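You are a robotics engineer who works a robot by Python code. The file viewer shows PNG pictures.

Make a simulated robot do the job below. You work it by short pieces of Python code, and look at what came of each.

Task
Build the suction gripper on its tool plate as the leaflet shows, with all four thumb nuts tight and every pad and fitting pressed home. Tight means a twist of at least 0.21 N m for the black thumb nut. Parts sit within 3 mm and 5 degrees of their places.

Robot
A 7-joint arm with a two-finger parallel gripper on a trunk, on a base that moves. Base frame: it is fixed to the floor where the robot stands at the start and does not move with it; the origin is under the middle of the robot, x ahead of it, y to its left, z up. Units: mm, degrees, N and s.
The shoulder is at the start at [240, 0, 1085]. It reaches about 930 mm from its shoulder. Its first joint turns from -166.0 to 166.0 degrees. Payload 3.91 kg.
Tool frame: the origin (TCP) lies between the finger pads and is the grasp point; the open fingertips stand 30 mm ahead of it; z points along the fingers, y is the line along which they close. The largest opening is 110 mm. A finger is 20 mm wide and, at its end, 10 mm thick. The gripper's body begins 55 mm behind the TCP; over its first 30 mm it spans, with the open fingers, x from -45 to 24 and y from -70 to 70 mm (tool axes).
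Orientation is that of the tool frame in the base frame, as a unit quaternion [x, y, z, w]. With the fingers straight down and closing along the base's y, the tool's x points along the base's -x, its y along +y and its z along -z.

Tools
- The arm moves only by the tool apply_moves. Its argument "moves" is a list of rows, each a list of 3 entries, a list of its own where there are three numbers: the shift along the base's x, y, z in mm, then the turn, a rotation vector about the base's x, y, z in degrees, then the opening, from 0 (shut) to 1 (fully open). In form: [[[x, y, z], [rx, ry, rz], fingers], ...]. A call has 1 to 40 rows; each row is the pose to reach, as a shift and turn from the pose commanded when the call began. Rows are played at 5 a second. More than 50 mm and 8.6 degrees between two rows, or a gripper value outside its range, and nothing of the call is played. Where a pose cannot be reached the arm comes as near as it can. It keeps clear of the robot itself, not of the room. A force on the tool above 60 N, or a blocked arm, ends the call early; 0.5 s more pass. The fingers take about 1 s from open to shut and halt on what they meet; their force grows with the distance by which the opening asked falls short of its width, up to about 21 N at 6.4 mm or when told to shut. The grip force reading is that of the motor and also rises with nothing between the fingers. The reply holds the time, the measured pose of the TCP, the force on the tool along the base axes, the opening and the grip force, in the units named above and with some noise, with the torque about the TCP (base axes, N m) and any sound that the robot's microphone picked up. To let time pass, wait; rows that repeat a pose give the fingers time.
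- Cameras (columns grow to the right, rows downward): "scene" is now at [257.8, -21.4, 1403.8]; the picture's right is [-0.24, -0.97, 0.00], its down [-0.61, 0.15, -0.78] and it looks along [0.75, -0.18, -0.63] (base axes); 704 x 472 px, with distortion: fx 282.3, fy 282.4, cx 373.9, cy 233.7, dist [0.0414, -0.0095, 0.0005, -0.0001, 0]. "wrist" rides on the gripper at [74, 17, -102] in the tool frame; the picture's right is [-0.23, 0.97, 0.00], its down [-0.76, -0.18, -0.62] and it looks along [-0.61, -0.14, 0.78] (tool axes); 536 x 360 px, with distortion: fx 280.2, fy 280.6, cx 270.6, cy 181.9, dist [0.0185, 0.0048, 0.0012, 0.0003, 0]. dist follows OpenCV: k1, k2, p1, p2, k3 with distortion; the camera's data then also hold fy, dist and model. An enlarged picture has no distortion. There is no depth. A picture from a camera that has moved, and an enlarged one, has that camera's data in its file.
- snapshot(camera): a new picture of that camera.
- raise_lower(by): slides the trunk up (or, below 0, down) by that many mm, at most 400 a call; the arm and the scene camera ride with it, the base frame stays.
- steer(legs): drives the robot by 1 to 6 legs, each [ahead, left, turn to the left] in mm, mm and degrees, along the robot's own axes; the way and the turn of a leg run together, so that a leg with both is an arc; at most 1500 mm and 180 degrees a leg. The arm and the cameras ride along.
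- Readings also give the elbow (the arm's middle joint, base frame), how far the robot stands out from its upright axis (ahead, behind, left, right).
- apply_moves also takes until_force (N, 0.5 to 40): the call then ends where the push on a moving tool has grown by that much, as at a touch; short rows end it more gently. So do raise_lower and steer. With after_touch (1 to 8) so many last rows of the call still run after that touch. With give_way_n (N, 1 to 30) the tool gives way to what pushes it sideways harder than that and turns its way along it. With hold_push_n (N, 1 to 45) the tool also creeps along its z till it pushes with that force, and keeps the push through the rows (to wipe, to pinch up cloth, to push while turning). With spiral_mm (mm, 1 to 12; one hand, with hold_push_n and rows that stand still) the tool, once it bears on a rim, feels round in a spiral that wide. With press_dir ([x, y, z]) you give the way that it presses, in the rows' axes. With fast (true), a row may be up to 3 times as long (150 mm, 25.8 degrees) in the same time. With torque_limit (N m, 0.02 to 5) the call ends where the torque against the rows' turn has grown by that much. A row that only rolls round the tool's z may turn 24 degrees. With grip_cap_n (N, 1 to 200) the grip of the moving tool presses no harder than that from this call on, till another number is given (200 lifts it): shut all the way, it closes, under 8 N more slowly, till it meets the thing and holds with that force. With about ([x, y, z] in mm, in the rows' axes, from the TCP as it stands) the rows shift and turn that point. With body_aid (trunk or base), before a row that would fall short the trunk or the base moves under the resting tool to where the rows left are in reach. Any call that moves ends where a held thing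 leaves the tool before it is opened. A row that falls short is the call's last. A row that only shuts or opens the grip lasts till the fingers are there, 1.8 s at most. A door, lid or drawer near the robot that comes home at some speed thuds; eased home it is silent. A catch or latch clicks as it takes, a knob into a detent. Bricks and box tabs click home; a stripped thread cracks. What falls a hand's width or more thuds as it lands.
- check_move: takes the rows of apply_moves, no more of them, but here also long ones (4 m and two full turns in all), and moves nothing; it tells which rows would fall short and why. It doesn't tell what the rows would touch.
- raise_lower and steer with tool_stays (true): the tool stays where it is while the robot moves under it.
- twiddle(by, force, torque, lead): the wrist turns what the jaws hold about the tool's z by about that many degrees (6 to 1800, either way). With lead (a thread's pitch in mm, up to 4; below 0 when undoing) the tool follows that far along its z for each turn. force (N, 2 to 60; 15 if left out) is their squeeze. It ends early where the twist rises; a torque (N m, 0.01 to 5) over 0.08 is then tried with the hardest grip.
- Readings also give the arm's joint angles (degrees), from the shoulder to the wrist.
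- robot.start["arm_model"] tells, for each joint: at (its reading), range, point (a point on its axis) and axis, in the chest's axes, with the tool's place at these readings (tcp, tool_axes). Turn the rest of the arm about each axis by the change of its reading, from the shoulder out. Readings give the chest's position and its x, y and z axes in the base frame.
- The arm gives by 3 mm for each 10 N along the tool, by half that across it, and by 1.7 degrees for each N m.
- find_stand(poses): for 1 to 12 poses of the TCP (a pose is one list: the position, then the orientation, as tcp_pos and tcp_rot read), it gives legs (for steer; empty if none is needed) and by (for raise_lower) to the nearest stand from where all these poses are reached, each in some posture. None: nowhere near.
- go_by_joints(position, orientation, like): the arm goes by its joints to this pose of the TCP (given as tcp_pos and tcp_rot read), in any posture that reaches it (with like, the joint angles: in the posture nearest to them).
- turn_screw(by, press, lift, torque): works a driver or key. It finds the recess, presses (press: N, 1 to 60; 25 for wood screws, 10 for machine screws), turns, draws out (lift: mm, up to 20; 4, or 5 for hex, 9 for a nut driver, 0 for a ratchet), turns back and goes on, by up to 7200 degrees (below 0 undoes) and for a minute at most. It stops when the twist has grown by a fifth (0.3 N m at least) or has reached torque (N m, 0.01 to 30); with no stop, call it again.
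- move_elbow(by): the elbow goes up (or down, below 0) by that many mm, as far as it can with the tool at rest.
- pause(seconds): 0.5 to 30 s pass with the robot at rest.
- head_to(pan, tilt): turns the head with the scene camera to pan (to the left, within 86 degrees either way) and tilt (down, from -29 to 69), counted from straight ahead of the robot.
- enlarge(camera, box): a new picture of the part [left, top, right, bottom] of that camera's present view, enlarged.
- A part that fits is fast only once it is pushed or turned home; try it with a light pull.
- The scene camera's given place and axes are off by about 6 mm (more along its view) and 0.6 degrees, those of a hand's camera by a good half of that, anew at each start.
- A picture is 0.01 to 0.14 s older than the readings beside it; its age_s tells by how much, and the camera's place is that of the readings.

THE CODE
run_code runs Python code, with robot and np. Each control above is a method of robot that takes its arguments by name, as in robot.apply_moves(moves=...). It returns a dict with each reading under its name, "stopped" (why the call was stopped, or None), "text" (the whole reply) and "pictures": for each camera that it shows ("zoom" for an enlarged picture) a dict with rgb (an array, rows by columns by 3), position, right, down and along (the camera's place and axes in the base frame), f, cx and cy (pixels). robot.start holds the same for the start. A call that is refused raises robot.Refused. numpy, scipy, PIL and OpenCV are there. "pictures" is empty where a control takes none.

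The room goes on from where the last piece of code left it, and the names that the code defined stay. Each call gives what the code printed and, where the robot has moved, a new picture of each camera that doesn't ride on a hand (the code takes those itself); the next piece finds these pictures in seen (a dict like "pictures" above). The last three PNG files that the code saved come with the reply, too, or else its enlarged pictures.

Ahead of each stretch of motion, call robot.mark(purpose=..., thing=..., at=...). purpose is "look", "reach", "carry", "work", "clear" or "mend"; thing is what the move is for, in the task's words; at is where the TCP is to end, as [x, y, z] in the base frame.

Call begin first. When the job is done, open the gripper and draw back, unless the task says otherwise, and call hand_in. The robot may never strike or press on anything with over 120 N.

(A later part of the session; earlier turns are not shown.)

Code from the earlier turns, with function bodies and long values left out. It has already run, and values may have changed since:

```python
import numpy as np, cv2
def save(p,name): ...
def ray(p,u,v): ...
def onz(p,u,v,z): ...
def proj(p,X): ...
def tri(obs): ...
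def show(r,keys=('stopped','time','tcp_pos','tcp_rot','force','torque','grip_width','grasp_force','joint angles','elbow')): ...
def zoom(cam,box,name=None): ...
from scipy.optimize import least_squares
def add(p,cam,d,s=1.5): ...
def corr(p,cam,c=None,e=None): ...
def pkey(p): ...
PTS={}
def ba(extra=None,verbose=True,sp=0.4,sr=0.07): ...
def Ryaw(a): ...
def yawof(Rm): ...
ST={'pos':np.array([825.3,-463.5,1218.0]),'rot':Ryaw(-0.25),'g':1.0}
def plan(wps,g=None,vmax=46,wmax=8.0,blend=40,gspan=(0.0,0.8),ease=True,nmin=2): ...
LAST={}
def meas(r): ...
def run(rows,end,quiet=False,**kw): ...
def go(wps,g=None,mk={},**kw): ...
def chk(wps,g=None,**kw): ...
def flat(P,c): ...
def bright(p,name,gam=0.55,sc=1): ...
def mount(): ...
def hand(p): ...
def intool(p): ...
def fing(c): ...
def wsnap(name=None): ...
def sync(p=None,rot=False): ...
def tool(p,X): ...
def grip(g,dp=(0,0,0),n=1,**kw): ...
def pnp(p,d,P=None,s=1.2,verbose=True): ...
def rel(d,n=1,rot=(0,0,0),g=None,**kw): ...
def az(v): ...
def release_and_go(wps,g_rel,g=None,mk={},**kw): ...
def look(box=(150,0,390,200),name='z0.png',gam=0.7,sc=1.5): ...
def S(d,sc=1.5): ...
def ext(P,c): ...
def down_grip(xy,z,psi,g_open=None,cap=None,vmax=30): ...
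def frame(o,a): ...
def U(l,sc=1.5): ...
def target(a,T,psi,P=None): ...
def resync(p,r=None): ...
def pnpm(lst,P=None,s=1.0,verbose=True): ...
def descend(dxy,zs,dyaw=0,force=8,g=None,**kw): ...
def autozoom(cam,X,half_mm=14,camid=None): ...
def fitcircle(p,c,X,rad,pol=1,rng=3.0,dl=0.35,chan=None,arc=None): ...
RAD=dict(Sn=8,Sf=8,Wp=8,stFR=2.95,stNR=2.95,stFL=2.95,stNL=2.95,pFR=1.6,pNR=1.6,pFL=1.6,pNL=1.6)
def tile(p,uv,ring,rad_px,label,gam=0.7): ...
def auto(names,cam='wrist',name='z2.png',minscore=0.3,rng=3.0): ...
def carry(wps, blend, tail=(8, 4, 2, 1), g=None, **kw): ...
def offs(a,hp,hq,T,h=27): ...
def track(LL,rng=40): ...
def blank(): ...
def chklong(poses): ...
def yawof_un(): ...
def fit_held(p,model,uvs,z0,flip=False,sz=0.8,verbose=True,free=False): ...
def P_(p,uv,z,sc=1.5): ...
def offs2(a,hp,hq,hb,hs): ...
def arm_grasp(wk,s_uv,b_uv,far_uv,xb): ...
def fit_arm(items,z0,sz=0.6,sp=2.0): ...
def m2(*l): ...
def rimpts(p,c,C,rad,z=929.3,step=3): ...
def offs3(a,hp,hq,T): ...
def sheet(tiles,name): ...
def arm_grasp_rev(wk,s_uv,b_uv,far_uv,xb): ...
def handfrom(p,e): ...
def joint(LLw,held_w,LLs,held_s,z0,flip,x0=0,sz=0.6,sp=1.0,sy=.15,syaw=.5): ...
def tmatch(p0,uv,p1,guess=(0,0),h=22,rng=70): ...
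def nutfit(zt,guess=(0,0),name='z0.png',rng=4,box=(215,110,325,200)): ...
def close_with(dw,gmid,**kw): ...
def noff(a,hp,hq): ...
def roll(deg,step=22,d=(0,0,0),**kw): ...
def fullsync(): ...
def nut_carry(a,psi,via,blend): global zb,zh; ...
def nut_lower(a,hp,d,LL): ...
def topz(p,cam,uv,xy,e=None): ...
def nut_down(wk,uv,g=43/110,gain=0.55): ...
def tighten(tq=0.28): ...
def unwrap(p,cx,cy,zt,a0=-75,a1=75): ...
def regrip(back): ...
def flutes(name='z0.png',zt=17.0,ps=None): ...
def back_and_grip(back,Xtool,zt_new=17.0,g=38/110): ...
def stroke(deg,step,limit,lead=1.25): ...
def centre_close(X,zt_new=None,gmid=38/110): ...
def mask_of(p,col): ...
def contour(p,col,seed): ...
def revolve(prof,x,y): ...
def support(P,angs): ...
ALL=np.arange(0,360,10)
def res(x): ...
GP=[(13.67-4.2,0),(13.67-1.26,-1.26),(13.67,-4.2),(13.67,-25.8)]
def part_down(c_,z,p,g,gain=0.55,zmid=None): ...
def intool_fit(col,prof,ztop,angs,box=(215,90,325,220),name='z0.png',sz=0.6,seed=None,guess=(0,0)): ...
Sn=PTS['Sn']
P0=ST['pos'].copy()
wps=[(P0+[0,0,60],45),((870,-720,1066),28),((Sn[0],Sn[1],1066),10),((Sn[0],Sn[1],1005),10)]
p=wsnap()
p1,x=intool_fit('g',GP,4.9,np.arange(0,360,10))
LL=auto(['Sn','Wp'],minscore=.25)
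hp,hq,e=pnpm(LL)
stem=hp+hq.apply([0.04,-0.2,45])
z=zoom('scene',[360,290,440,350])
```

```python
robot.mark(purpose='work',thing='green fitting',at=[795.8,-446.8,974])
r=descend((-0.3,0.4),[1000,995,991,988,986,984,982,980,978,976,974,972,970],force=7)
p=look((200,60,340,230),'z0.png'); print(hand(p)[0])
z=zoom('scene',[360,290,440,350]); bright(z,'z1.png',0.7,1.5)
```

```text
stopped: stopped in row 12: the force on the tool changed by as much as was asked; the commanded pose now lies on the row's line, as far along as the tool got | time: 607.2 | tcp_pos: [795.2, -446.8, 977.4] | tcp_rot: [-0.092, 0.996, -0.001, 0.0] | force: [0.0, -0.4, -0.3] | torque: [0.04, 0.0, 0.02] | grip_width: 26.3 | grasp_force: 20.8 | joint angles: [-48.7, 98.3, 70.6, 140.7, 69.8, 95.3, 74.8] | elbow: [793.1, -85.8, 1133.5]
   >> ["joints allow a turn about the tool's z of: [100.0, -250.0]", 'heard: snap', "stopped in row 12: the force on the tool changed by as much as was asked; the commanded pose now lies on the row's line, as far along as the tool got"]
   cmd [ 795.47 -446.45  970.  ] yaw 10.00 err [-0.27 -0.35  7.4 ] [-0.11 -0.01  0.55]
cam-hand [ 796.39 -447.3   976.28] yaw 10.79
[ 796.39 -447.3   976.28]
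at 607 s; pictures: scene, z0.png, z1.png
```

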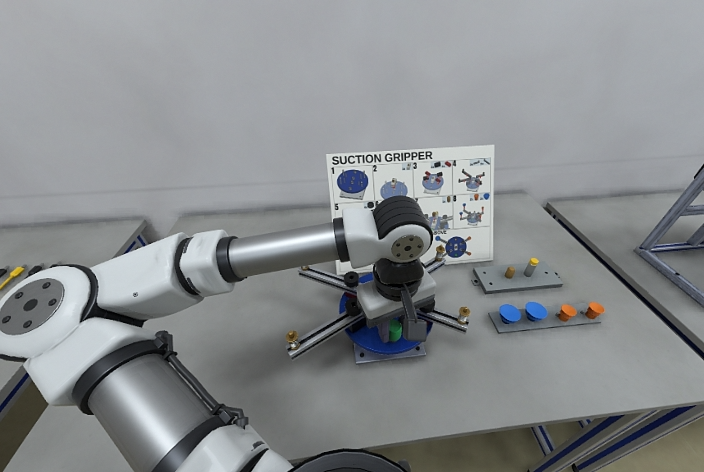

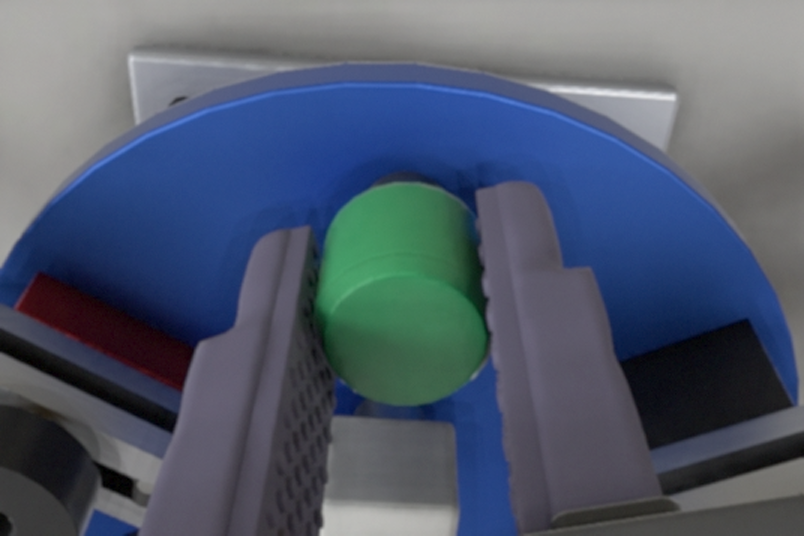

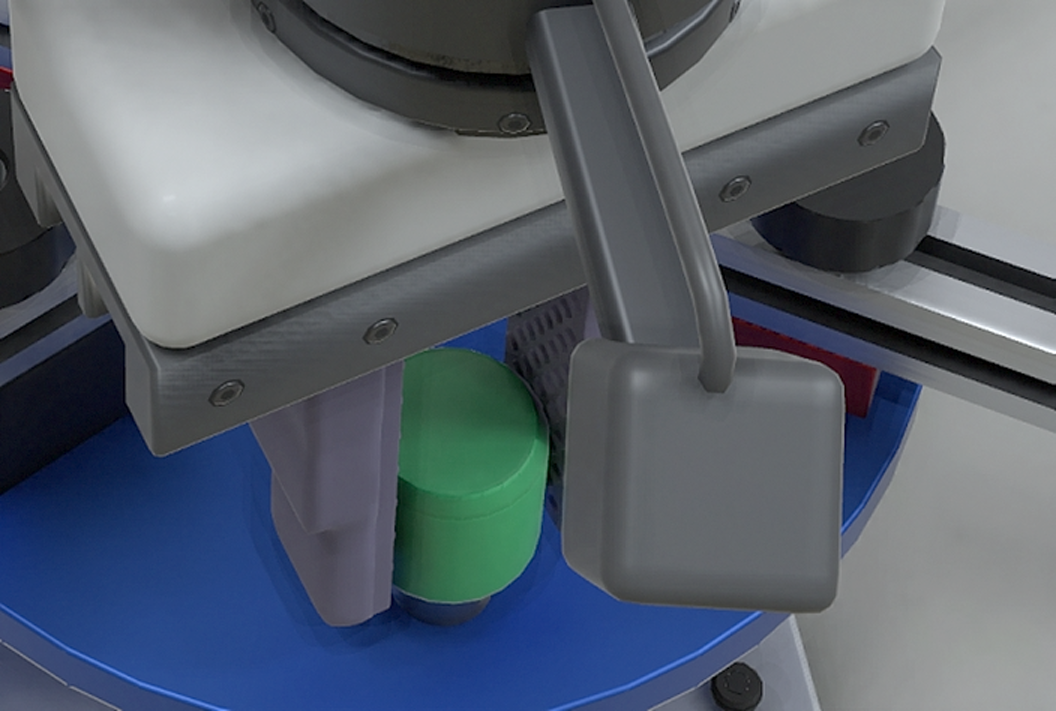

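```python
print(ST['pos'])
z0=ST['pos'][2]
r=descend((0,0),[z0-1.5,z0-3,z0-4,z0-5,z0-6,z0-7],force=13)
p,x=intool_fit('g',GP,4.9,np.arange(0,360,10)); print(hand(p)[0])
```

```text
[ 795.47 -446.45  977.4 ]
stopped: stopped in row 5: the force on the tool changed by as much as was asked; the commanded pose now lies on the row's line, as far along as the tool got | time: 608.7 | tcp_pos: [795.2, -446.8, 977.4] | tcp_rot: [-0.092, 0.996, -0.001, -0.001] | force: [-2.8, 1.4, 1.5] | torque: [0.06, -0.02, -0.01] | grip_width: 26.3 | grasp_force: 20.9 | joint angles: [-48.7, 98.3, 70.7, 140.6, 69.8, 95.4, 74.8] | elbow: [793.1, -85.8, 1133.5]
   >> ["joints allow a turn about the tool's z of: [100.0, -250.0]", "stopped in row 5: the force on the tool changed by as much as was asked; the commanded pose now lies on the row's line, as far along as the tool got"]
   cmd [ 795.47 -446.45  970.4 ] yaw 10.00 err [-0.27 -0.35  7.  ] [-0.12  0.1   0.55]
in tool [ 46.27  12.74 -59.93] rms 44.25
[ 796.36 -447.25  976.28]
at 609 s; pictures: scene, z0.png
```

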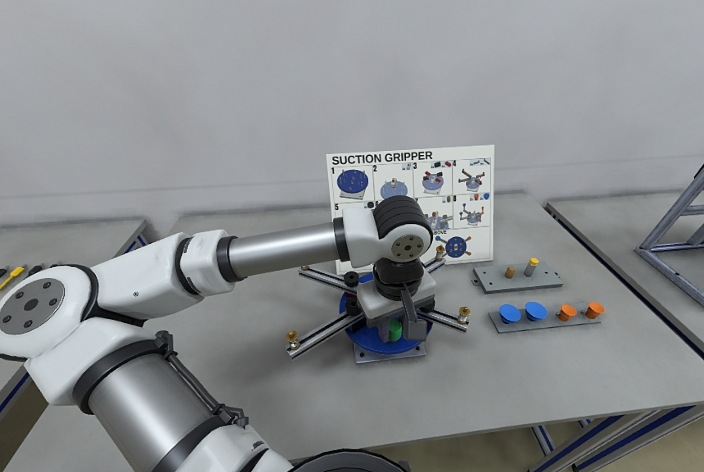

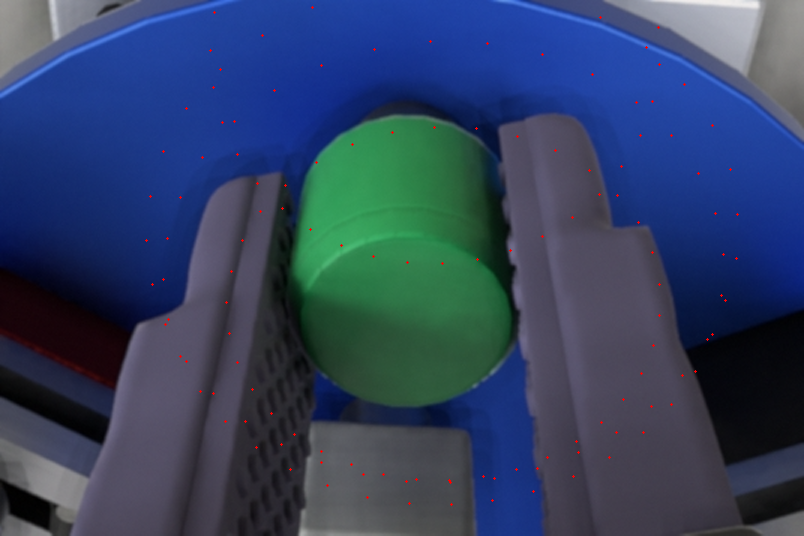

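```python
zy=zoom('scene',[495,245,555,290]); bright(zy,'z1.png',0.8,1.5)
c=corr(zy,'s'); print(zy['rgb'].shape)
for n in ['Ytop','Btop']: print(n,PTS[n],(proj(c,PTS[n])[0]+.5)*1.5-.5)
print((proj(c,[916.9,-888,863])[0]+.5)*1.5-.5)
print([ (k,type(v)) for k,v in ALL.items()][:5] if isinstance(ALL,dict) else ALL[:5])
```

```text
(474, 704, 3)
Ytop [ 921.53 -838.27  912.46] [673.67 241.19]
Btop [ 927.93 -790.42  889.28] [324.84 371.42]
[851.91 428.41]
[ 0 10 20 30 40]
at 609 s; pictures: z1.png
```

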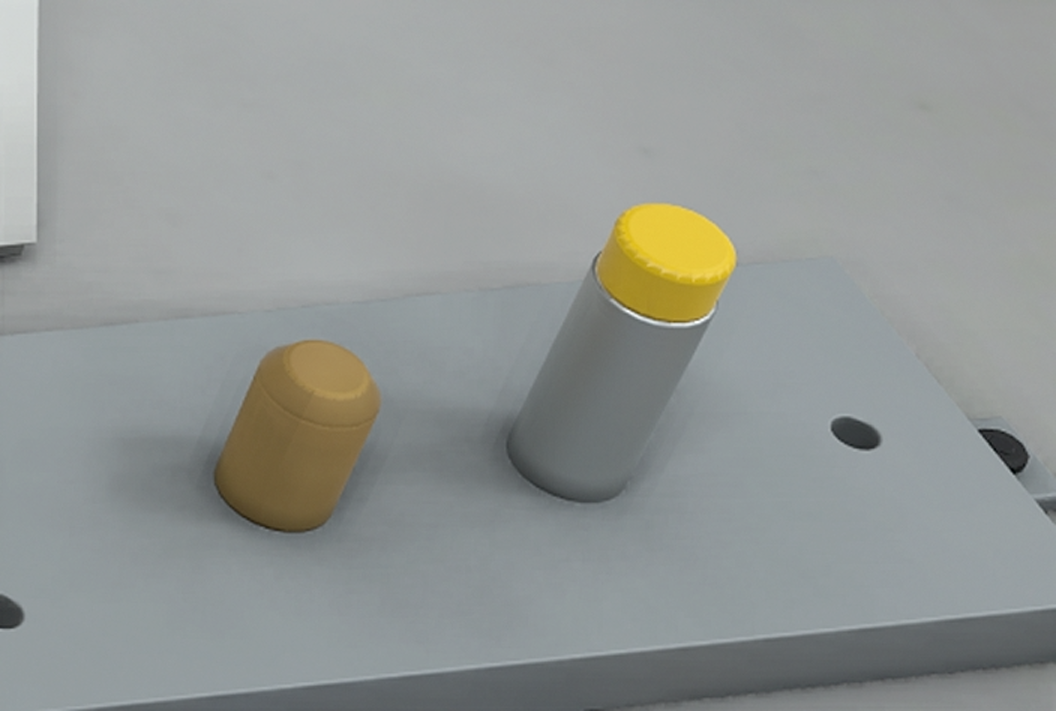

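```python
def u15(u,v): return ((u+.5)/1.5-.5,(v+.5)/1.5-.5)
h=onz(c,*u15(856,433),863); off=np.array([916.9,-888,863])-h; print('hole',h,off)
def circ_fit(c,pts,z):
    P=np.array([onz(c,*u15(*q),z) for q in pts])[:,:2]
    f=lambda x:np.linalg.norm(P-x[:2],axis=1)-x[2]
    s=least_squares(f,[*P.mean(0),9]); return s.x,np.abs(s.fun).max()
for z in (863,865,867):
    a,e=circ_fit(c,[(508,445),(520,473),(550,493),(585,501),(615,496),(627,483)],z); print('Y base',z,a[:2]+off[:2],a[2],e)
    a,e=circ_fit(c,[(215,478),(228,504),(258,523),(290,531),(318,526),(331,514)],z); print('B base',z,a[:2]+off[:2],a[2],e)
for z in (908,910,912,914): print('Y top',z,onz(c,*u15(675.5,240),z)+off)
for z in (885,887,889,891): print('B top',z,onz(c,*u15(326,369),z)+off)
print('cap ring',[ (circ_fit(c,[(594,265),(603,292),(630,314),(670,327),(703,323),(717,308)],z)[0]+np.r_[off[:2],0]) for z in (899,901,903)])
```

```text
hole [ 915.88 -887.95  863.  ] [ 1.02 -0.05  0.  ]
Y base 863 [ 922.79 -839.15] 8.84428339822984 0.17075672542545917
B base 863 [ 928.52 -790.1 ] 8.838932883396861 0.1124411022488534
Y base 865 [ 921.35 -837.32] 8.81112877664035 0.17011660866718437
B base 865 [ 927.06 -788.45] 8.805798319350691 0.11201959358352553
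Y base 867 [ 919.91 -835.49] 8.777974155023966 0.16947649192334246
B base 867 [ 925.6 -786.8] 8.772663755332724 0.1115980849237399
Y top 908 [ 926.24 -843.27  908.  ]
Y top 910 [ 924.65 -841.25  910.  ]
Y top 912 [ 923.07 -839.23  912.  ]
Y top 914 [ 921.49 -837.21  914.  ]
B top 885 [ 932.65 -794.67  885.  ]
B top 887 [ 931.12 -792.93  887.  ]
B top 889 [ 929.58 -791.19  889.  ]
B top 891 [ 928.04 -789.45  891.  ]
cap ring [array([ 925.3 , -842.68,    8.84]), array([ 923.75, -840.7 ,    8.81]), array([ 922.2 , -838.72,    8.77])]
at 609 s; pictures: none, as the robot has not moved
```

```python
PTS['Ytop']=np.array([922.7,-839.1,912.3]); PTS['Btop']=np.array([928.3,-790.1,890.4])
robot.mark(purpose='clear',thing='green fitting',at=[795.8,-446.9,1045])
r=grip(38/110)
resync(wsnap()); P0=ST['pos'].copy()
Y=PTS['Ytop']
robot.mark(purpose='reach',thing='yellow fitting',at=[Y[0],Y[1],900])
wps=[((P0[0],P0[1],1052),10),((880,-700,1052),22),((Y[0],Y[1],1000),30),((Y[0],Y[1],900),30)]
r=carry(wps,blend=[35,70,45],tail=(6,3,1.5))
p=look((215,110,325,240),'z0.png')
z=zoom('scene',[360,290,440,350]); bright(z,'z1.png',0.7,1.5)
```

```text
stopped: None | time: 609.4 | tcp_pos: [795.9, -446.6, 977.3] | tcp_rot: [-0.092, 0.996, -0.001, -0.001] | force: [-0.3, -0.3, -0.4] | torque: [0.02, -0.02, -0.01] | grip_width: 38.4 | grasp_force: 0.0 | joint angles: [-48.6, 98.3, 70.7, 140.5, 69.8, 95.4, 74.9] | elbow: [791.6, -87.5, 1137.1]
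   >> ['mean force: [-1.23, 0.38, -0.24]', "joints allow a turn about the tool's z of: [100.0, -250.0]"]
   cmd [ 795.47 -446.45  977.4 ] yaw 10.00 err [ 0.43 -0.15 -0.1 ] [-0.12  0.1   0.55]
stopped: None | time: 613.2 | tcp_pos: [923.8, -839.0, 899.7] | tcp_rot: [-0.261, 0.965, -0.001, -0.001] | force: [0.4, -0.7, -0.1] | torque: [0.0, -0.01, 0.0] | grip_width: 38.4 | grasp_force: 0.0 | joint angles: [19.4, 98.5, 97.6, 66.1, 79.1, 86.4, 64.9] | elbow: [855.5, -483.5, 1119.7]
   >> ["joints allow a turn about the tool's z of: [100.0, -240.0]"]
   cmd [ 922.7 -839.1  900. ] yaw 30.00 err [ 1.1  0.1 -0.3] [-0.14  0.08  0.27]
cam-hand [ 923.76 -839.28  899.25] yaw 30.45
at 613 s; pictures: scene, z0.png, z1.png
```

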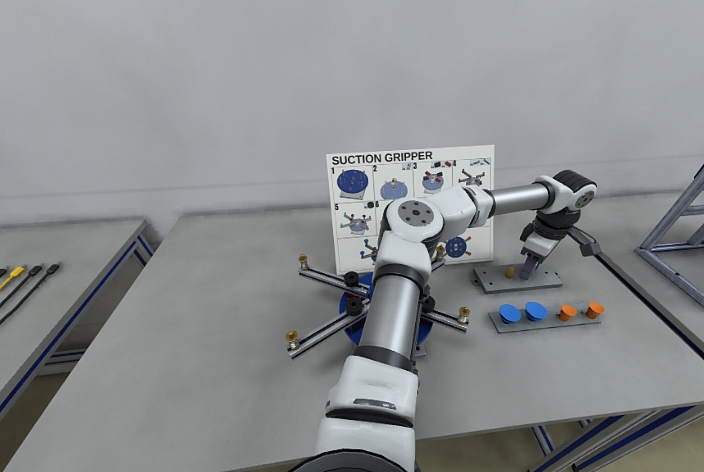

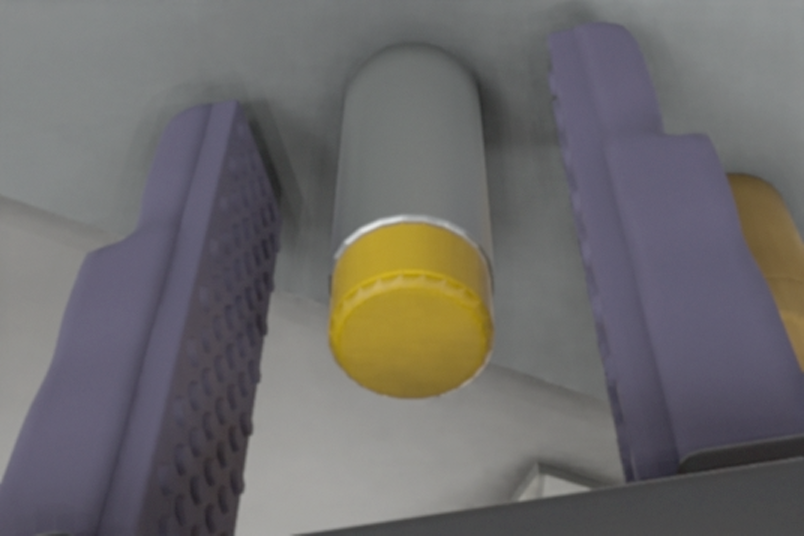

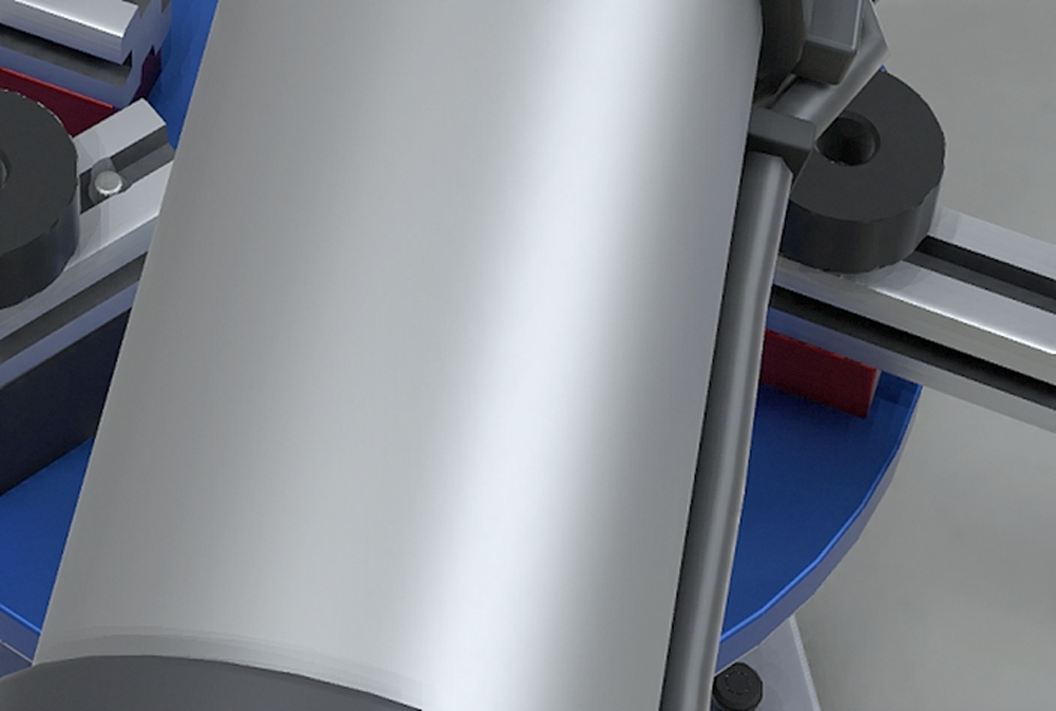

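```python
t=intool(p)
def cf(t,pts,z,r0=None):
    P=np.array([onz(t,*u15(*q),z) for q in pts])[:,:2]
    if r0: 
        s=least_squares(lambda x:np.linalg.norm(P-x[:2],axis=1)-r0,P.mean(0)+[-4,0]); return s.x,np.abs(s.fun).max()
    f=lambda x:np.linalg.norm(P-x[:2],axis=1)-x[2]
    s=least_squares(f,[*P.mean(0),9]); return s.x,np.abs(s.fun).max()
for z in (35.5,36.5,37.5):
    print('base',z,cf(t,[(345,97),(355,73),(380,50),(412,42),(445,51),(470,74),(480,97)],z),cf(t,[(345,97),(355,73),(380,50),(412,42),(445,51),(470,74),(480,97)],z,8.85))
for z in (-1.5,-2.5,-3.5):
    print('ring',z,cf(t,[(331,268),(343,243),(375,221),(412,214),(450,222),(480,246),(492,270)],z))
for z in (-11,-12,-13):
    print('cap',z,cf(t,[(329,335),(345,372),(380,394),(412,398),(450,392),(480,370),(494,335),(412,268)],z))
YP=[(7.2,0),(8.0,-.4),(8.4,-1.2),(8.4,-10)]
p2,x=intool_fit('y',YP,-12.8,np.arange(0,360,10),box=(215,110,325,240))
```

```text
base 35.5 (array([0.88, 0.87, 8.97]), np.float64(0.1458741859671555)) (array([1.03, 0.91]), np.float64(0.21328844053412332))
base 36.5 (array([0.33, 0.74, 9.04]), np.float64(0.14694162159925206)) (array([0.57, 0.8 ]), np.float64(0.27070371021515527))
base 37.5 (array([-0.22,  0.62,  9.1 ]), np.float64(0.1480090596597634)) (array([0.1 , 0.69]), np.float64(0.3288984237423911))
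ring -1.5 (array([-0.07,  0.53,  8.86]), np.float64(0.09288857176744614))
ring -2.5 (array([0.69, 0.71, 8.77]), np.float64(0.09195650955622447))
ring -3.5 (array([1.45, 0.88, 8.68]), np.float64(0.091024443601043))
cap -11 (array([0.09, 0.64, 8.66]), np.float64(0.2185197105232799))
cap -12 (array([0.93, 0.84, 8.56]), np.float64(0.21609598251763984))
cap -13 (array([1.77, 1.03, 8.47]), np.float64(0.21367226417107332))
in tool [ -0.39   0.37 -11.71] rms 0.46
at 613 s; pictures: z0.png
```

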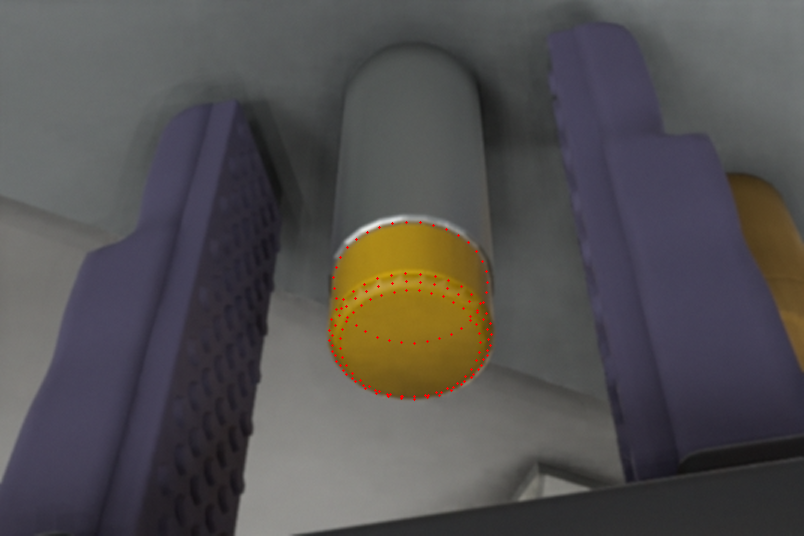

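```python
resync(p)
r=close_with(ST['rot'].apply([0.3,0.6,0]),27/110)
pY,x=intool_fit('y',YP,-12.8,np.arange(0,360,10),box=(215,110,325,240))
assert 14<r['grip_width']<19
resync(pY); P0=ST['pos'].copy(); Sf=PTS['Sf']
robot.mark(purpose='carry',thing='yellow fitting',at=[Sf[0],Sf[1],977])
ST['psi']=30
wps=[(P0+[0,0,70],30),((935,-730,1078),22),((Sf[0],Sf[1],1078),10),((Sf[0],Sf[1],1003),10)]
chklong(wps)
```

```text
stopped: None | time: 614.4 | tcp_pos: [922.3, -839.4, 899.5] | tcp_rot: [-0.261, 0.965, -0.001, -0.001] | force: [-0.3, 0.5, -1.0] | torque: [-0.02, 0.02, 0.03] | grip_width: 16.8 | grasp_force: 21.1 | joint angles: [19.3, 98.5, 97.6, 66.3, 79.1, 86.3, 64.7] | elbow: [855.5, -483.5, 1119.7]
   >> ["joints allow a turn about the tool's z of: [100.0, -240.0]"]
   cmd [ 923.22 -838.77  899.47] yaw 30.00 err [-0.92 -0.63  0.03] [-0.14  0.08  0.27]
in tool [ -0.47  -0.61 -12.4 ] rms 1.3
every row is in reach
at 614 s; pictures: scene, z0.png
```

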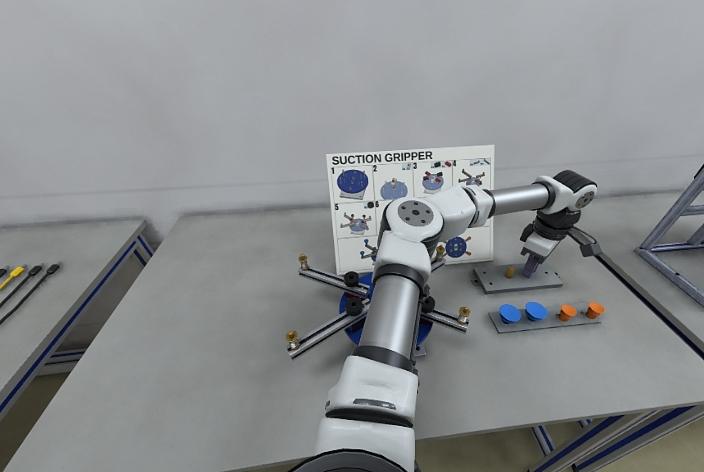

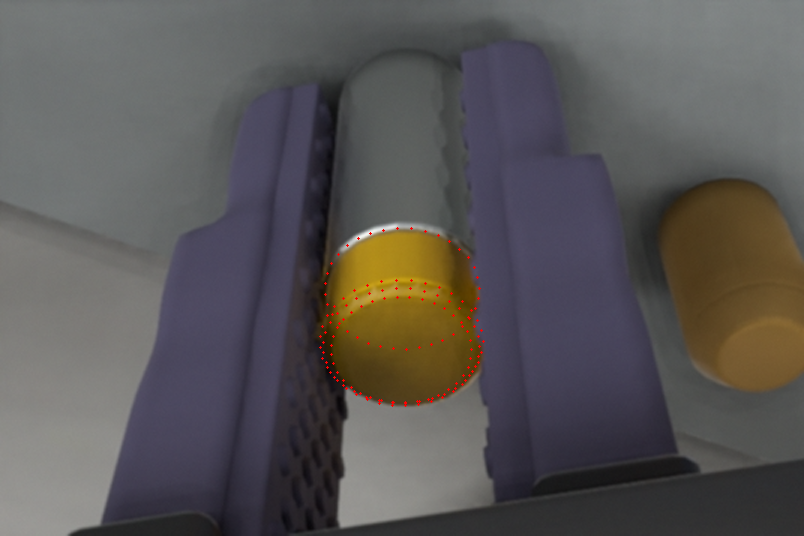

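```python
r=carry(wps,blend=[32,70,35],tail=(6,3,1.5))
p=look((215,85,325,215),'z0.png')
LL=auto(['Sf','Wp'],minscore=.4)
w=wsnap(); bright(w,'w.png',0.7,1.5)
```

```text
stopped: None | time: 618.1 | tcp_pos: [935.7, -460.8, 1001.7] | tcp_rot: [-0.092, 0.996, 0.001, 0.0] | force: [0.1, -0.4, 0.4] | torque: [-0.01, 0.0, 0.01] | grip_width: 16.8 | grasp_force: 21.1 | joint angles: [-41.6, 102.1, 76.7, 115.0, 73.4, 96.7, 93.6] | elbow: [817.1, -127.5, 1154.4]
   >> ["joints allow a turn about the tool's z of: [80.0, -270.0]"]
   cmd [ 934.6  -462.74 1003.  ] yaw 10.00 err [ 1.1   1.94 -1.3 ] [0.11 0.01 0.55]
cam-hand [ 936.12 -462.47 1001.19] yaw 10.61
at 618 s; pictures: scene, z0.png, z2.png, w.png
```

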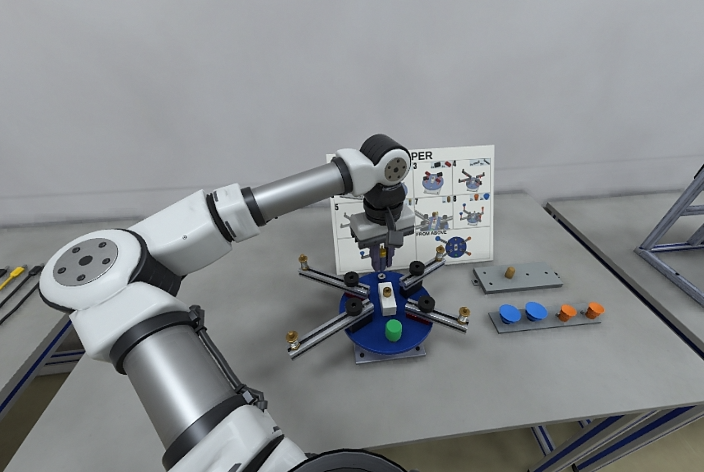

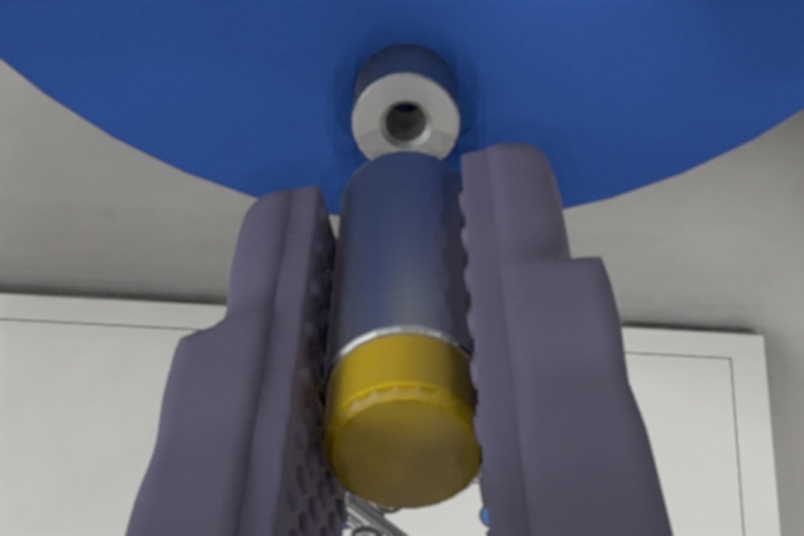

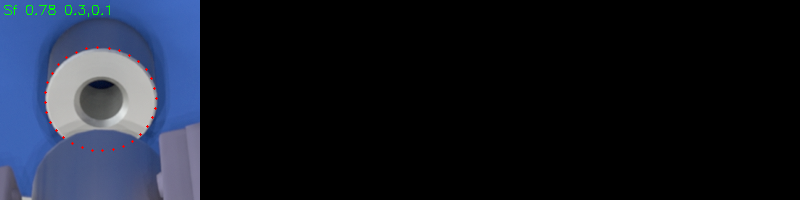

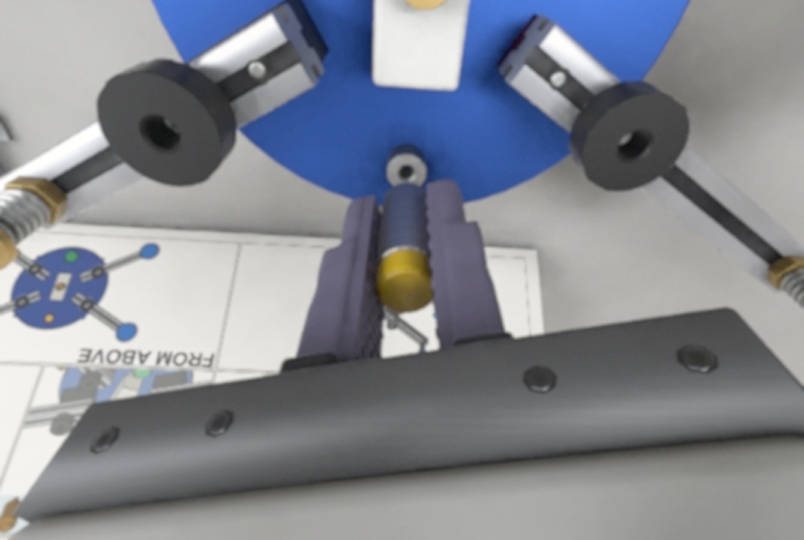

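```python
print(RAD)
t=intool(p)
for z in (36,36.5,37):
    print('base',z,cf(t,[(340,205),(348,182),(372,160),(405,152),(435,157),(458,172)],z,8.95))
print('ring',cf(t,[(329,368),(340,351),(370,332),(405,325),(440,332),(468,350)],-2.6,8.77))
LL=auto(['Sf','pFL','pFR'],minscore=.4)
hp,hq,e=pnpm(LL)
print('Sf in tool',hq.inv().apply(PTS['Sf']-hp))
hp1,hq1,e=pnpm(LL[:1])
print('Sf in tool',hq1.inv().apply(PTS['Sf']-hp1))
```

```text
{'Sn': 8, 'Sf': 8, 'Wp': 8, 'stFR': 2.95, 'stNR': 2.95, 'stFL': 2.95, 'stNL': 2.95, 'pFR': 1.6, 'pNR': 1.6, 'pFL': 1.6, 'pNL': 1.6}
base 36 (array([ 0.04, -0.09]), np.float64(0.07545434697914466))
base 36.5 (array([-0.19, -0.16]), np.float64(0.0914572491965604))
base 37 (array([-0.43, -0.23]), np.float64(0.1076153702942797))
ring (array([-0.14, -0.15]), np.float64(0.0736226737862804))
pnp e [-0.33 -0.18  0.86  0.06  0.04 -0.12] hand [ 935.71 -462.71 1001.99] yaw 10.49 res [ 1.  -1.8  0.1  2.1 -0.8 -0.4]
Sf in tool [ 1.17 -0.07 61.45]
pnp e [-0.21 -0.08 -0.1  -0.    0.   -0.  ] hand [ 935.89 -462.55 1001.08] yaw 10.61 res [-0. -0.]
Sf in tool [ 1.41 -0.12 60.55]
at 618 s; pictures: z2.png
```

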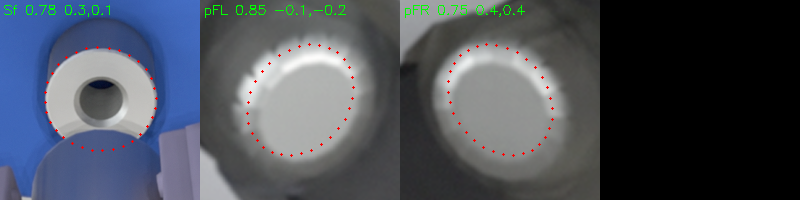

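```python
robot.mark(purpose='work',thing='yellow fitting',at=[934.5,-462.9,977])
r=descend((-1.05,-0.2),[999,995,992,989.5,987.5,985.5,983.5,981.5,979.5,977.5,975.5,973.5,971.5,970],force=10)
p=look((215,85,325,215),'z0.png')
z=zoom('scene',[345,245,420,300]); bright(z,'z1.png',0.7,1.5)
```

```text
stopped: stopped in row 13: the force on the tool changed by as much as was asked; the commanded pose now lies on the row's line, as far along as the tool got | time: 621.3 | tcp_pos: [935.4, -460.8, 978.3] | tcp_rot: [-0.092, 0.996, -0.001, 0.004] | force: [3.3, -1.2, 0.5] | torque: [-0.02, -0.04, 0.02] | grip_width: 16.8 | grasp_force: 20.9 | joint angles: [-41.9, 100.5, 79.1, 116.7, 75.9, 94.8, 92.9] | elbow: [816.8, -121.1, 1145.8]
   >> ["joints allow a turn about the tool's z of: [80.0, -270.0]", 'heard: snap', "stopped in row 13: the force on the tool changed by as much as was asked; the commanded pose now lies on the row's line, as far along as the tool got"]
   cmd [ 933.55 -462.94  970.  ] yaw 10.00 err [1.85 2.14 8.3 ] [-0.07 -0.47  0.55]
cam-hand [ 935.48 -462.55  977.38] yaw 10.52
at 621 s; pictures: scene, z0.png, z1.png
```

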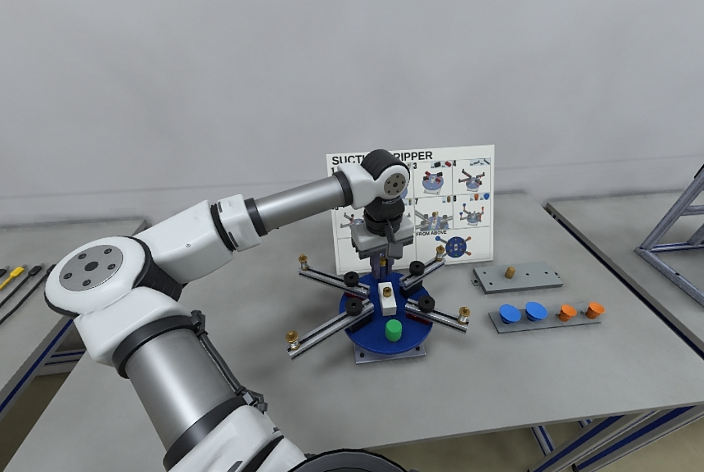

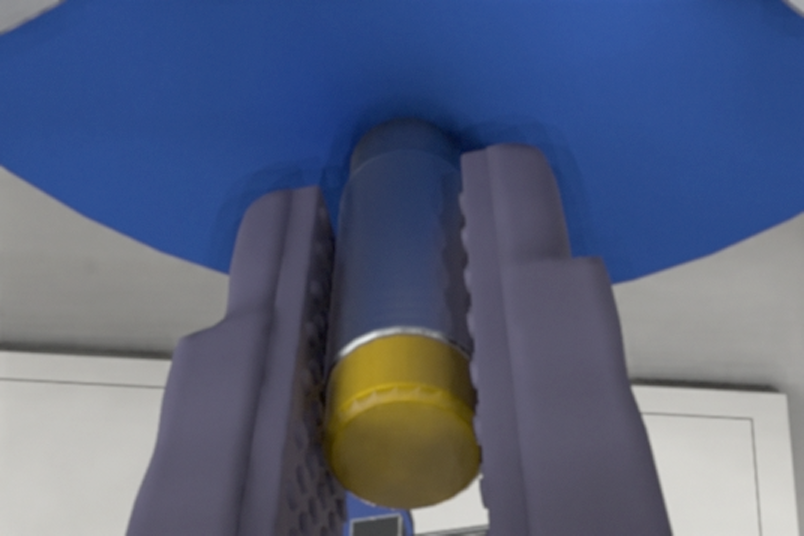

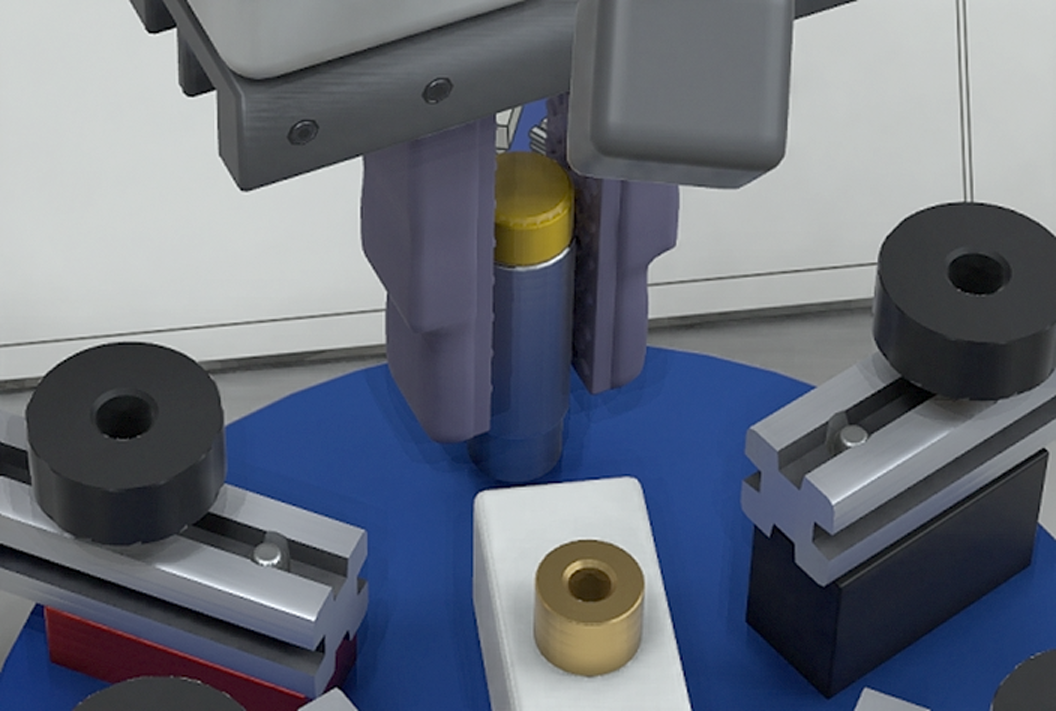

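```python
robot.mark(purpose='clear',thing='yellow fitting',at=[934.6,-462.7,1062])
r=grip(34/110)
resync(wsnap()); P0=ST['pos'].copy()
B=PTS['Btop']
robot.mark(purpose='reach',thing='brown silencer',at=[B[0],B[1],897])
wps=[((P0[0],P0[1],1064),10),((930,-680,1064),16),((B[0],B[1],1000),20),((B[0],B[1],897),20)]
r=carry(wps,blend=[35,60,45],tail=(6,3,1.5))
p=look((215,100,325,230),'z0.png')
```

```text
stopped: None | time: 622.0 | tcp_pos: [932.6, -462.1, 978.0] | tcp_rot: [-0.092, 0.996, -0.001, 0.003] | force: [0.6, 0.0, 0.4] | torque: [-0.04, 0.03, -0.02] | grip_width: 33.7 | grasp_force: 0.1 | joint angles: [-42.1, 100.5, 79.0, 117.1, 75.9, 94.8, 92.7] | elbow: [815.8, -120.6, 1142.8]
   >> ['mean force: [2.35, -0.79, 0.26]', "joints allow a turn about the tool's z of: [80.0, -270.0]"]
   cmd [ 933.55 -462.94  978.3 ] yaw 10.00 err [-0.95  0.84 -0.3 ] [-0.08 -0.35  0.55]
stopped: None | time: 625.5 | tcp_pos: [930.2, -789.4, 896.4] | tcp_rot: [-0.175, 0.985, 0.0, 0.001] | force: [-0.3, -0.7, -1.0] | torque: [0.0, 0.01, -0.01] | grip_width: 33.7 | grasp_force: 0.0 | joint angles: [10.6, 98.3, 96.0, 76.8, 80.7, 86.1, 73.0] | elbow: [873.3, -432.3, 1120.5]
   >> ["joints allow a turn about the tool's z of: [100.0, -250.0]"]
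   cmd [ 928.3 -790.1  897. ] yaw 20.00 err [ 1.9  0.7 -0.6] [ 0.02 -0.11  0.15]
cam-hand [ 931.5  -790.17  896.71] yaw 20.23
at 626 s; pictures: scene, z0.png
```

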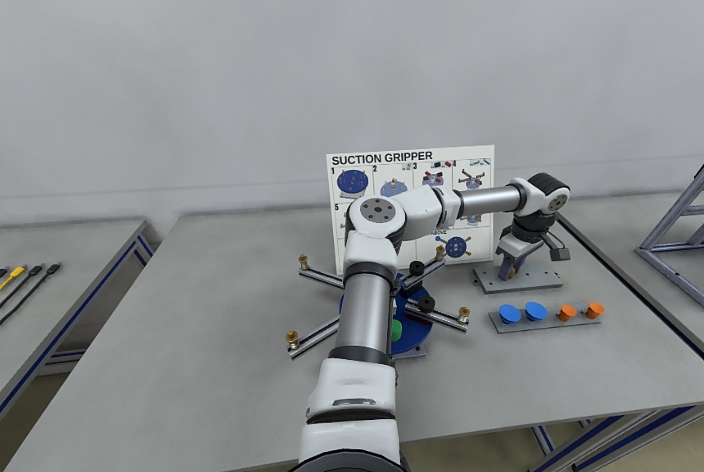

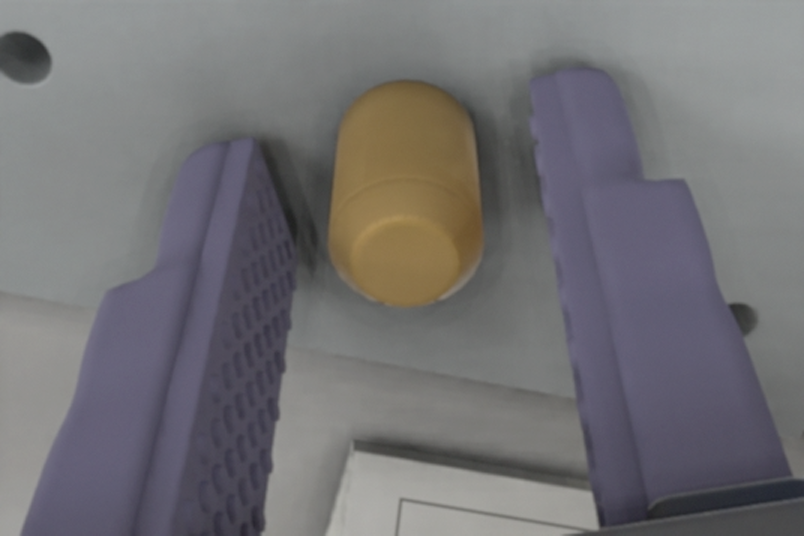

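```python
t=intool(p)
for z in (33,33.6,34.2):
    print('base',z,cf(t,[(338,130),(348,108),(372,88),(405,80),(440,88),(465,108),(475,132)],z))
for z in (10,11,12):
    print('shoulder',z,cf(t,[(331,228),(345,200),(375,182),(405,177),(440,184),(468,203),(481,228)],z))
for z in (5.5,6.5,7.5):
    print('top',z,cf(t,[(351,262),(365,232),(405,215),(445,230),(460,262),(442,294),(405,305),(368,293)],z))
BP=[(5.6,0),(8.9,-5),(8.9,-27.4)]
p2,x=intool_fit('br',BP,6.3,np.arange(0,360,10),box=(215,100,325,230))
```

```text
base 33 (array([2.65, 0.49, 9.12]), np.float64(0.038442618289611374))
base 33.6 (array([2.32, 0.42, 9.16]), np.float64(0.03861454599363867))
base 34.2 (array([1.99, 0.34, 9.2 ]), np.float64(0.03878647317314332))
shoulder 10 (array([2.57, 0.5 , 8.87]), np.float64(0.10821555738802857))
shoulder 11 (array([1.92, 0.34, 8.95]), np.float64(0.10918907664428268))
shoulder 12 (array([1.26, 0.18, 9.03]), np.float64(0.11016259878153711))
top 5.5 (array([3.09, 0.64, 6.11]), np.float64(0.1134571422646884))
top 6.5 (array([2.41, 0.48, 6.17]), np.float64(0.11452088204987998))
top 7.5 (array([1.73, 0.31, 6.23]), np.float64(0.11558462074046982))
in tool [3.12 0.5  4.76] rms 0.58
at 626 s; pictures: z0.png
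```

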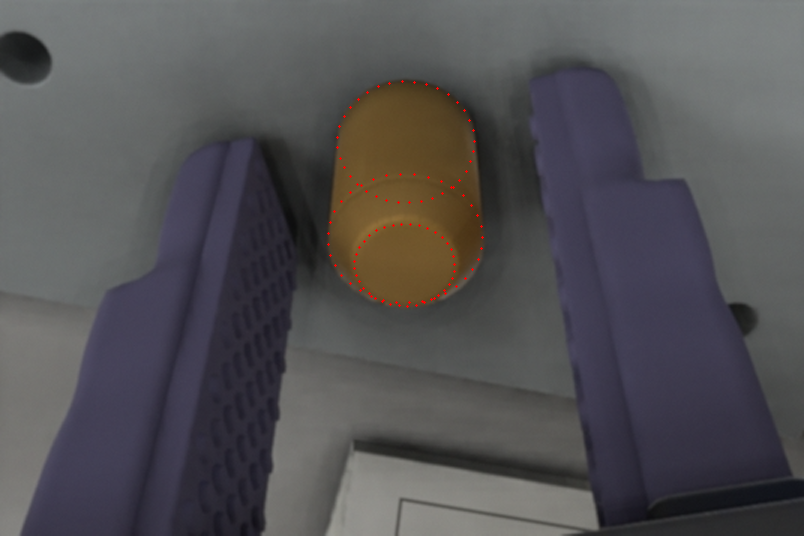

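```python
resync(p)
r=close_with(ST['rot'].apply([1.6,0.35,0]),26/110)
pB=look((215,100,325,230),'z1.png')
assert 14<r['grip_width']<19
resync(pB); P0=ST['pos'].copy(); Wp=PTS['Wp']
robot.mark(purpose='carry',thing='brown silencer',at=[Wp[0],Wp[1],1012])
wps=[(P0+[0,0,70],20),((905,-700,1078),15),((Wp[0],Wp[1],1078),10),((Wp[0],Wp[1],1038),10)]
r=carry(wps,blend=[32,70,25],tail=(6,3,1.5))
p=look((215,85,325,215),'z0.png')
LL=auto(['Wp','Sf','pFL','pFR'],minscore=.4)
w=wsnap(); bright(w,'w.png',0.7,1.5)
```

```text
stopped: None | time: 626.4 | tcp_pos: [927.5, -790.1, 896.7] | tcp_rot: [-0.179, 0.984, 0.0, 0.001] | force: [0.6, -0.4, -0.8] | torque: [0.0, -0.03, -0.01] | grip_width: 16.8 | grasp_force: 20.7 | joint angles: [10.7, 98.3, 96.0, 77.1, 80.7, 86.1, 72.2] | elbow: [873.9, -434.1, 1118.5]
   >> ["joints allow a turn about the tool's z of: [100.0, -260.0]"]
   cmd [ 929.23 -790.    896.56] yaw 20.00 err [-1.73 -0.1   0.14] [ 0.02 -0.11  0.62]
cam-hand [ 927.53 -790.41  896.89] yaw 20.60
stopped: None | time: 629.9 | tcp_pos: [864.5, -453.9, 1038.2] | tcp_rot: [-0.093, 0.996, 0.001, 0.0] | force: [0.0, 0.4, 0.4] | torque: [0.02, 0.03, -0.03] | grip_width: 16.8 | grasp_force: 20.8 | joint angles: [-45.4, 102.8, 67.7, 125.1, 66.3, 100.2, 84.8] | elbow: [798.3, -105.3, 1162.5]
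   >> ["joints allow a turn about the tool's z of: [90.0, -260.0]"]
   cmd [ 865.18 -454.76 1038.  ] yaw 10.00 err [-0.68  0.86  0.2 ] [0.11 0.01 0.67]
cam-hand [ 865.53 -453.16 1037.85] yaw 10.63
at 630 s; pictures: scene, z0.png, z2.png, w.png
```

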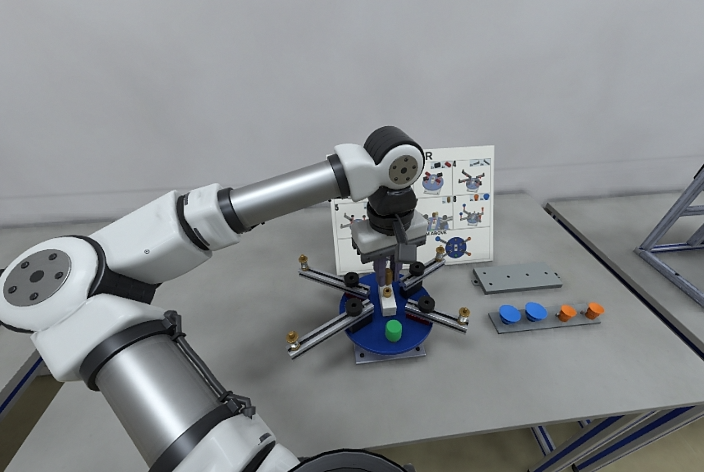

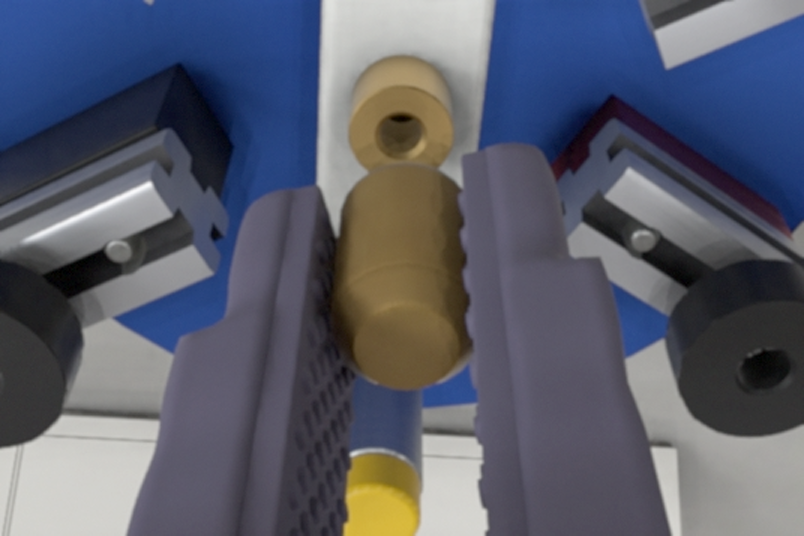

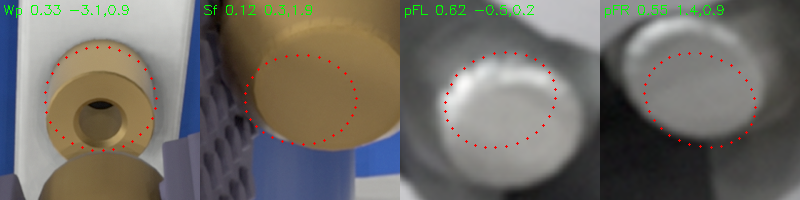

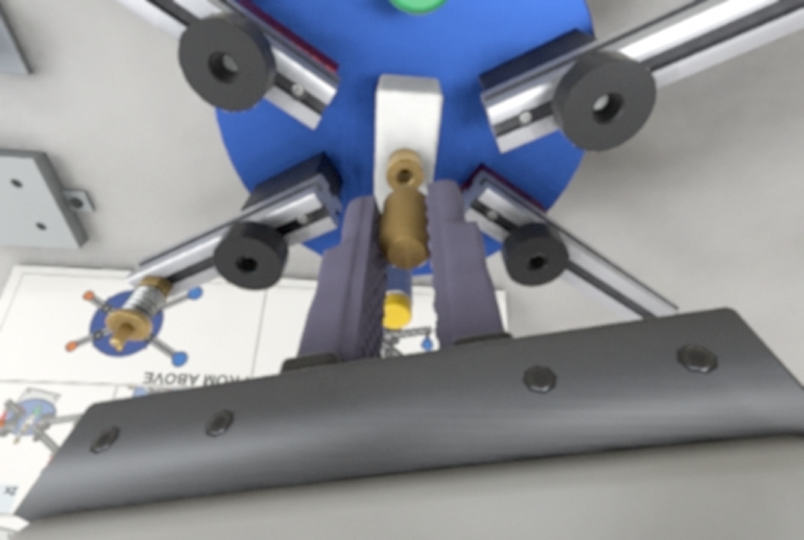

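```python
t=intool(p)
LL=[(p,S({'Wp':(401.5,135.5),'pFR':(119,251),'pFL':(642,240)}))]
hp,hq,e=pnpm(LL)
print('Wp in tool',hq.inv().apply(PTS['Wp']-hp))
for z in (58.5,59.3,60): print(z,cf(t,[(349,130),(360,104),(380,91),(402,87),(425,92),(444,108),(454,133),(447,157),(358,160)],z))
print('base',cf(t,[(342,212),(350,190),(372,172),(405,164),(435,171),(455,184)],33.6,9.16))
print('top',cf(t,[(352,345),(366,315),(406,299),(446,314),(461,345),(443,378),(406,388),(369,376)],6.5))
HOLD=[]
pa=look((165,30,375,110),'z0.png')
pb=look((55,175,145,245),'z1.png'); HOLD.append(('FR',pb,e))
```

```text
pnp e [-0.67 -0.68  0.63  0.01  0.   -0.02] hand [ 864.86 -453.85 1038.49] yaw 10.61 res [-0.4  0.1 -0.4 -0.7  0.7  0.6]
Wp in tool [-0.15 -1.13 59.84]
58.5 (array([ 0.43, -0.93,  7.77]), np.float64(0.12293999253276588))
59.3 (array([ 0.05, -1.03,  7.81]), np.float64(0.1235560047185622))
60 (array([-0.28, -1.11,  7.84]), np.float64(0.1240950197522972))
base (array([-0.83, -0.27]), np.float64(0.3068707606640704))
top (array([-0.57, -0.1 ,  6.28]), np.float64(0.10597365767342204))
cam-hand [ 865.53 -453.16 1037.85] yaw 10.63
cam-hand [ 865.53 -453.16 1037.85] yaw 10.63
at 630 s; pictures: z0.png, z1.png
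```

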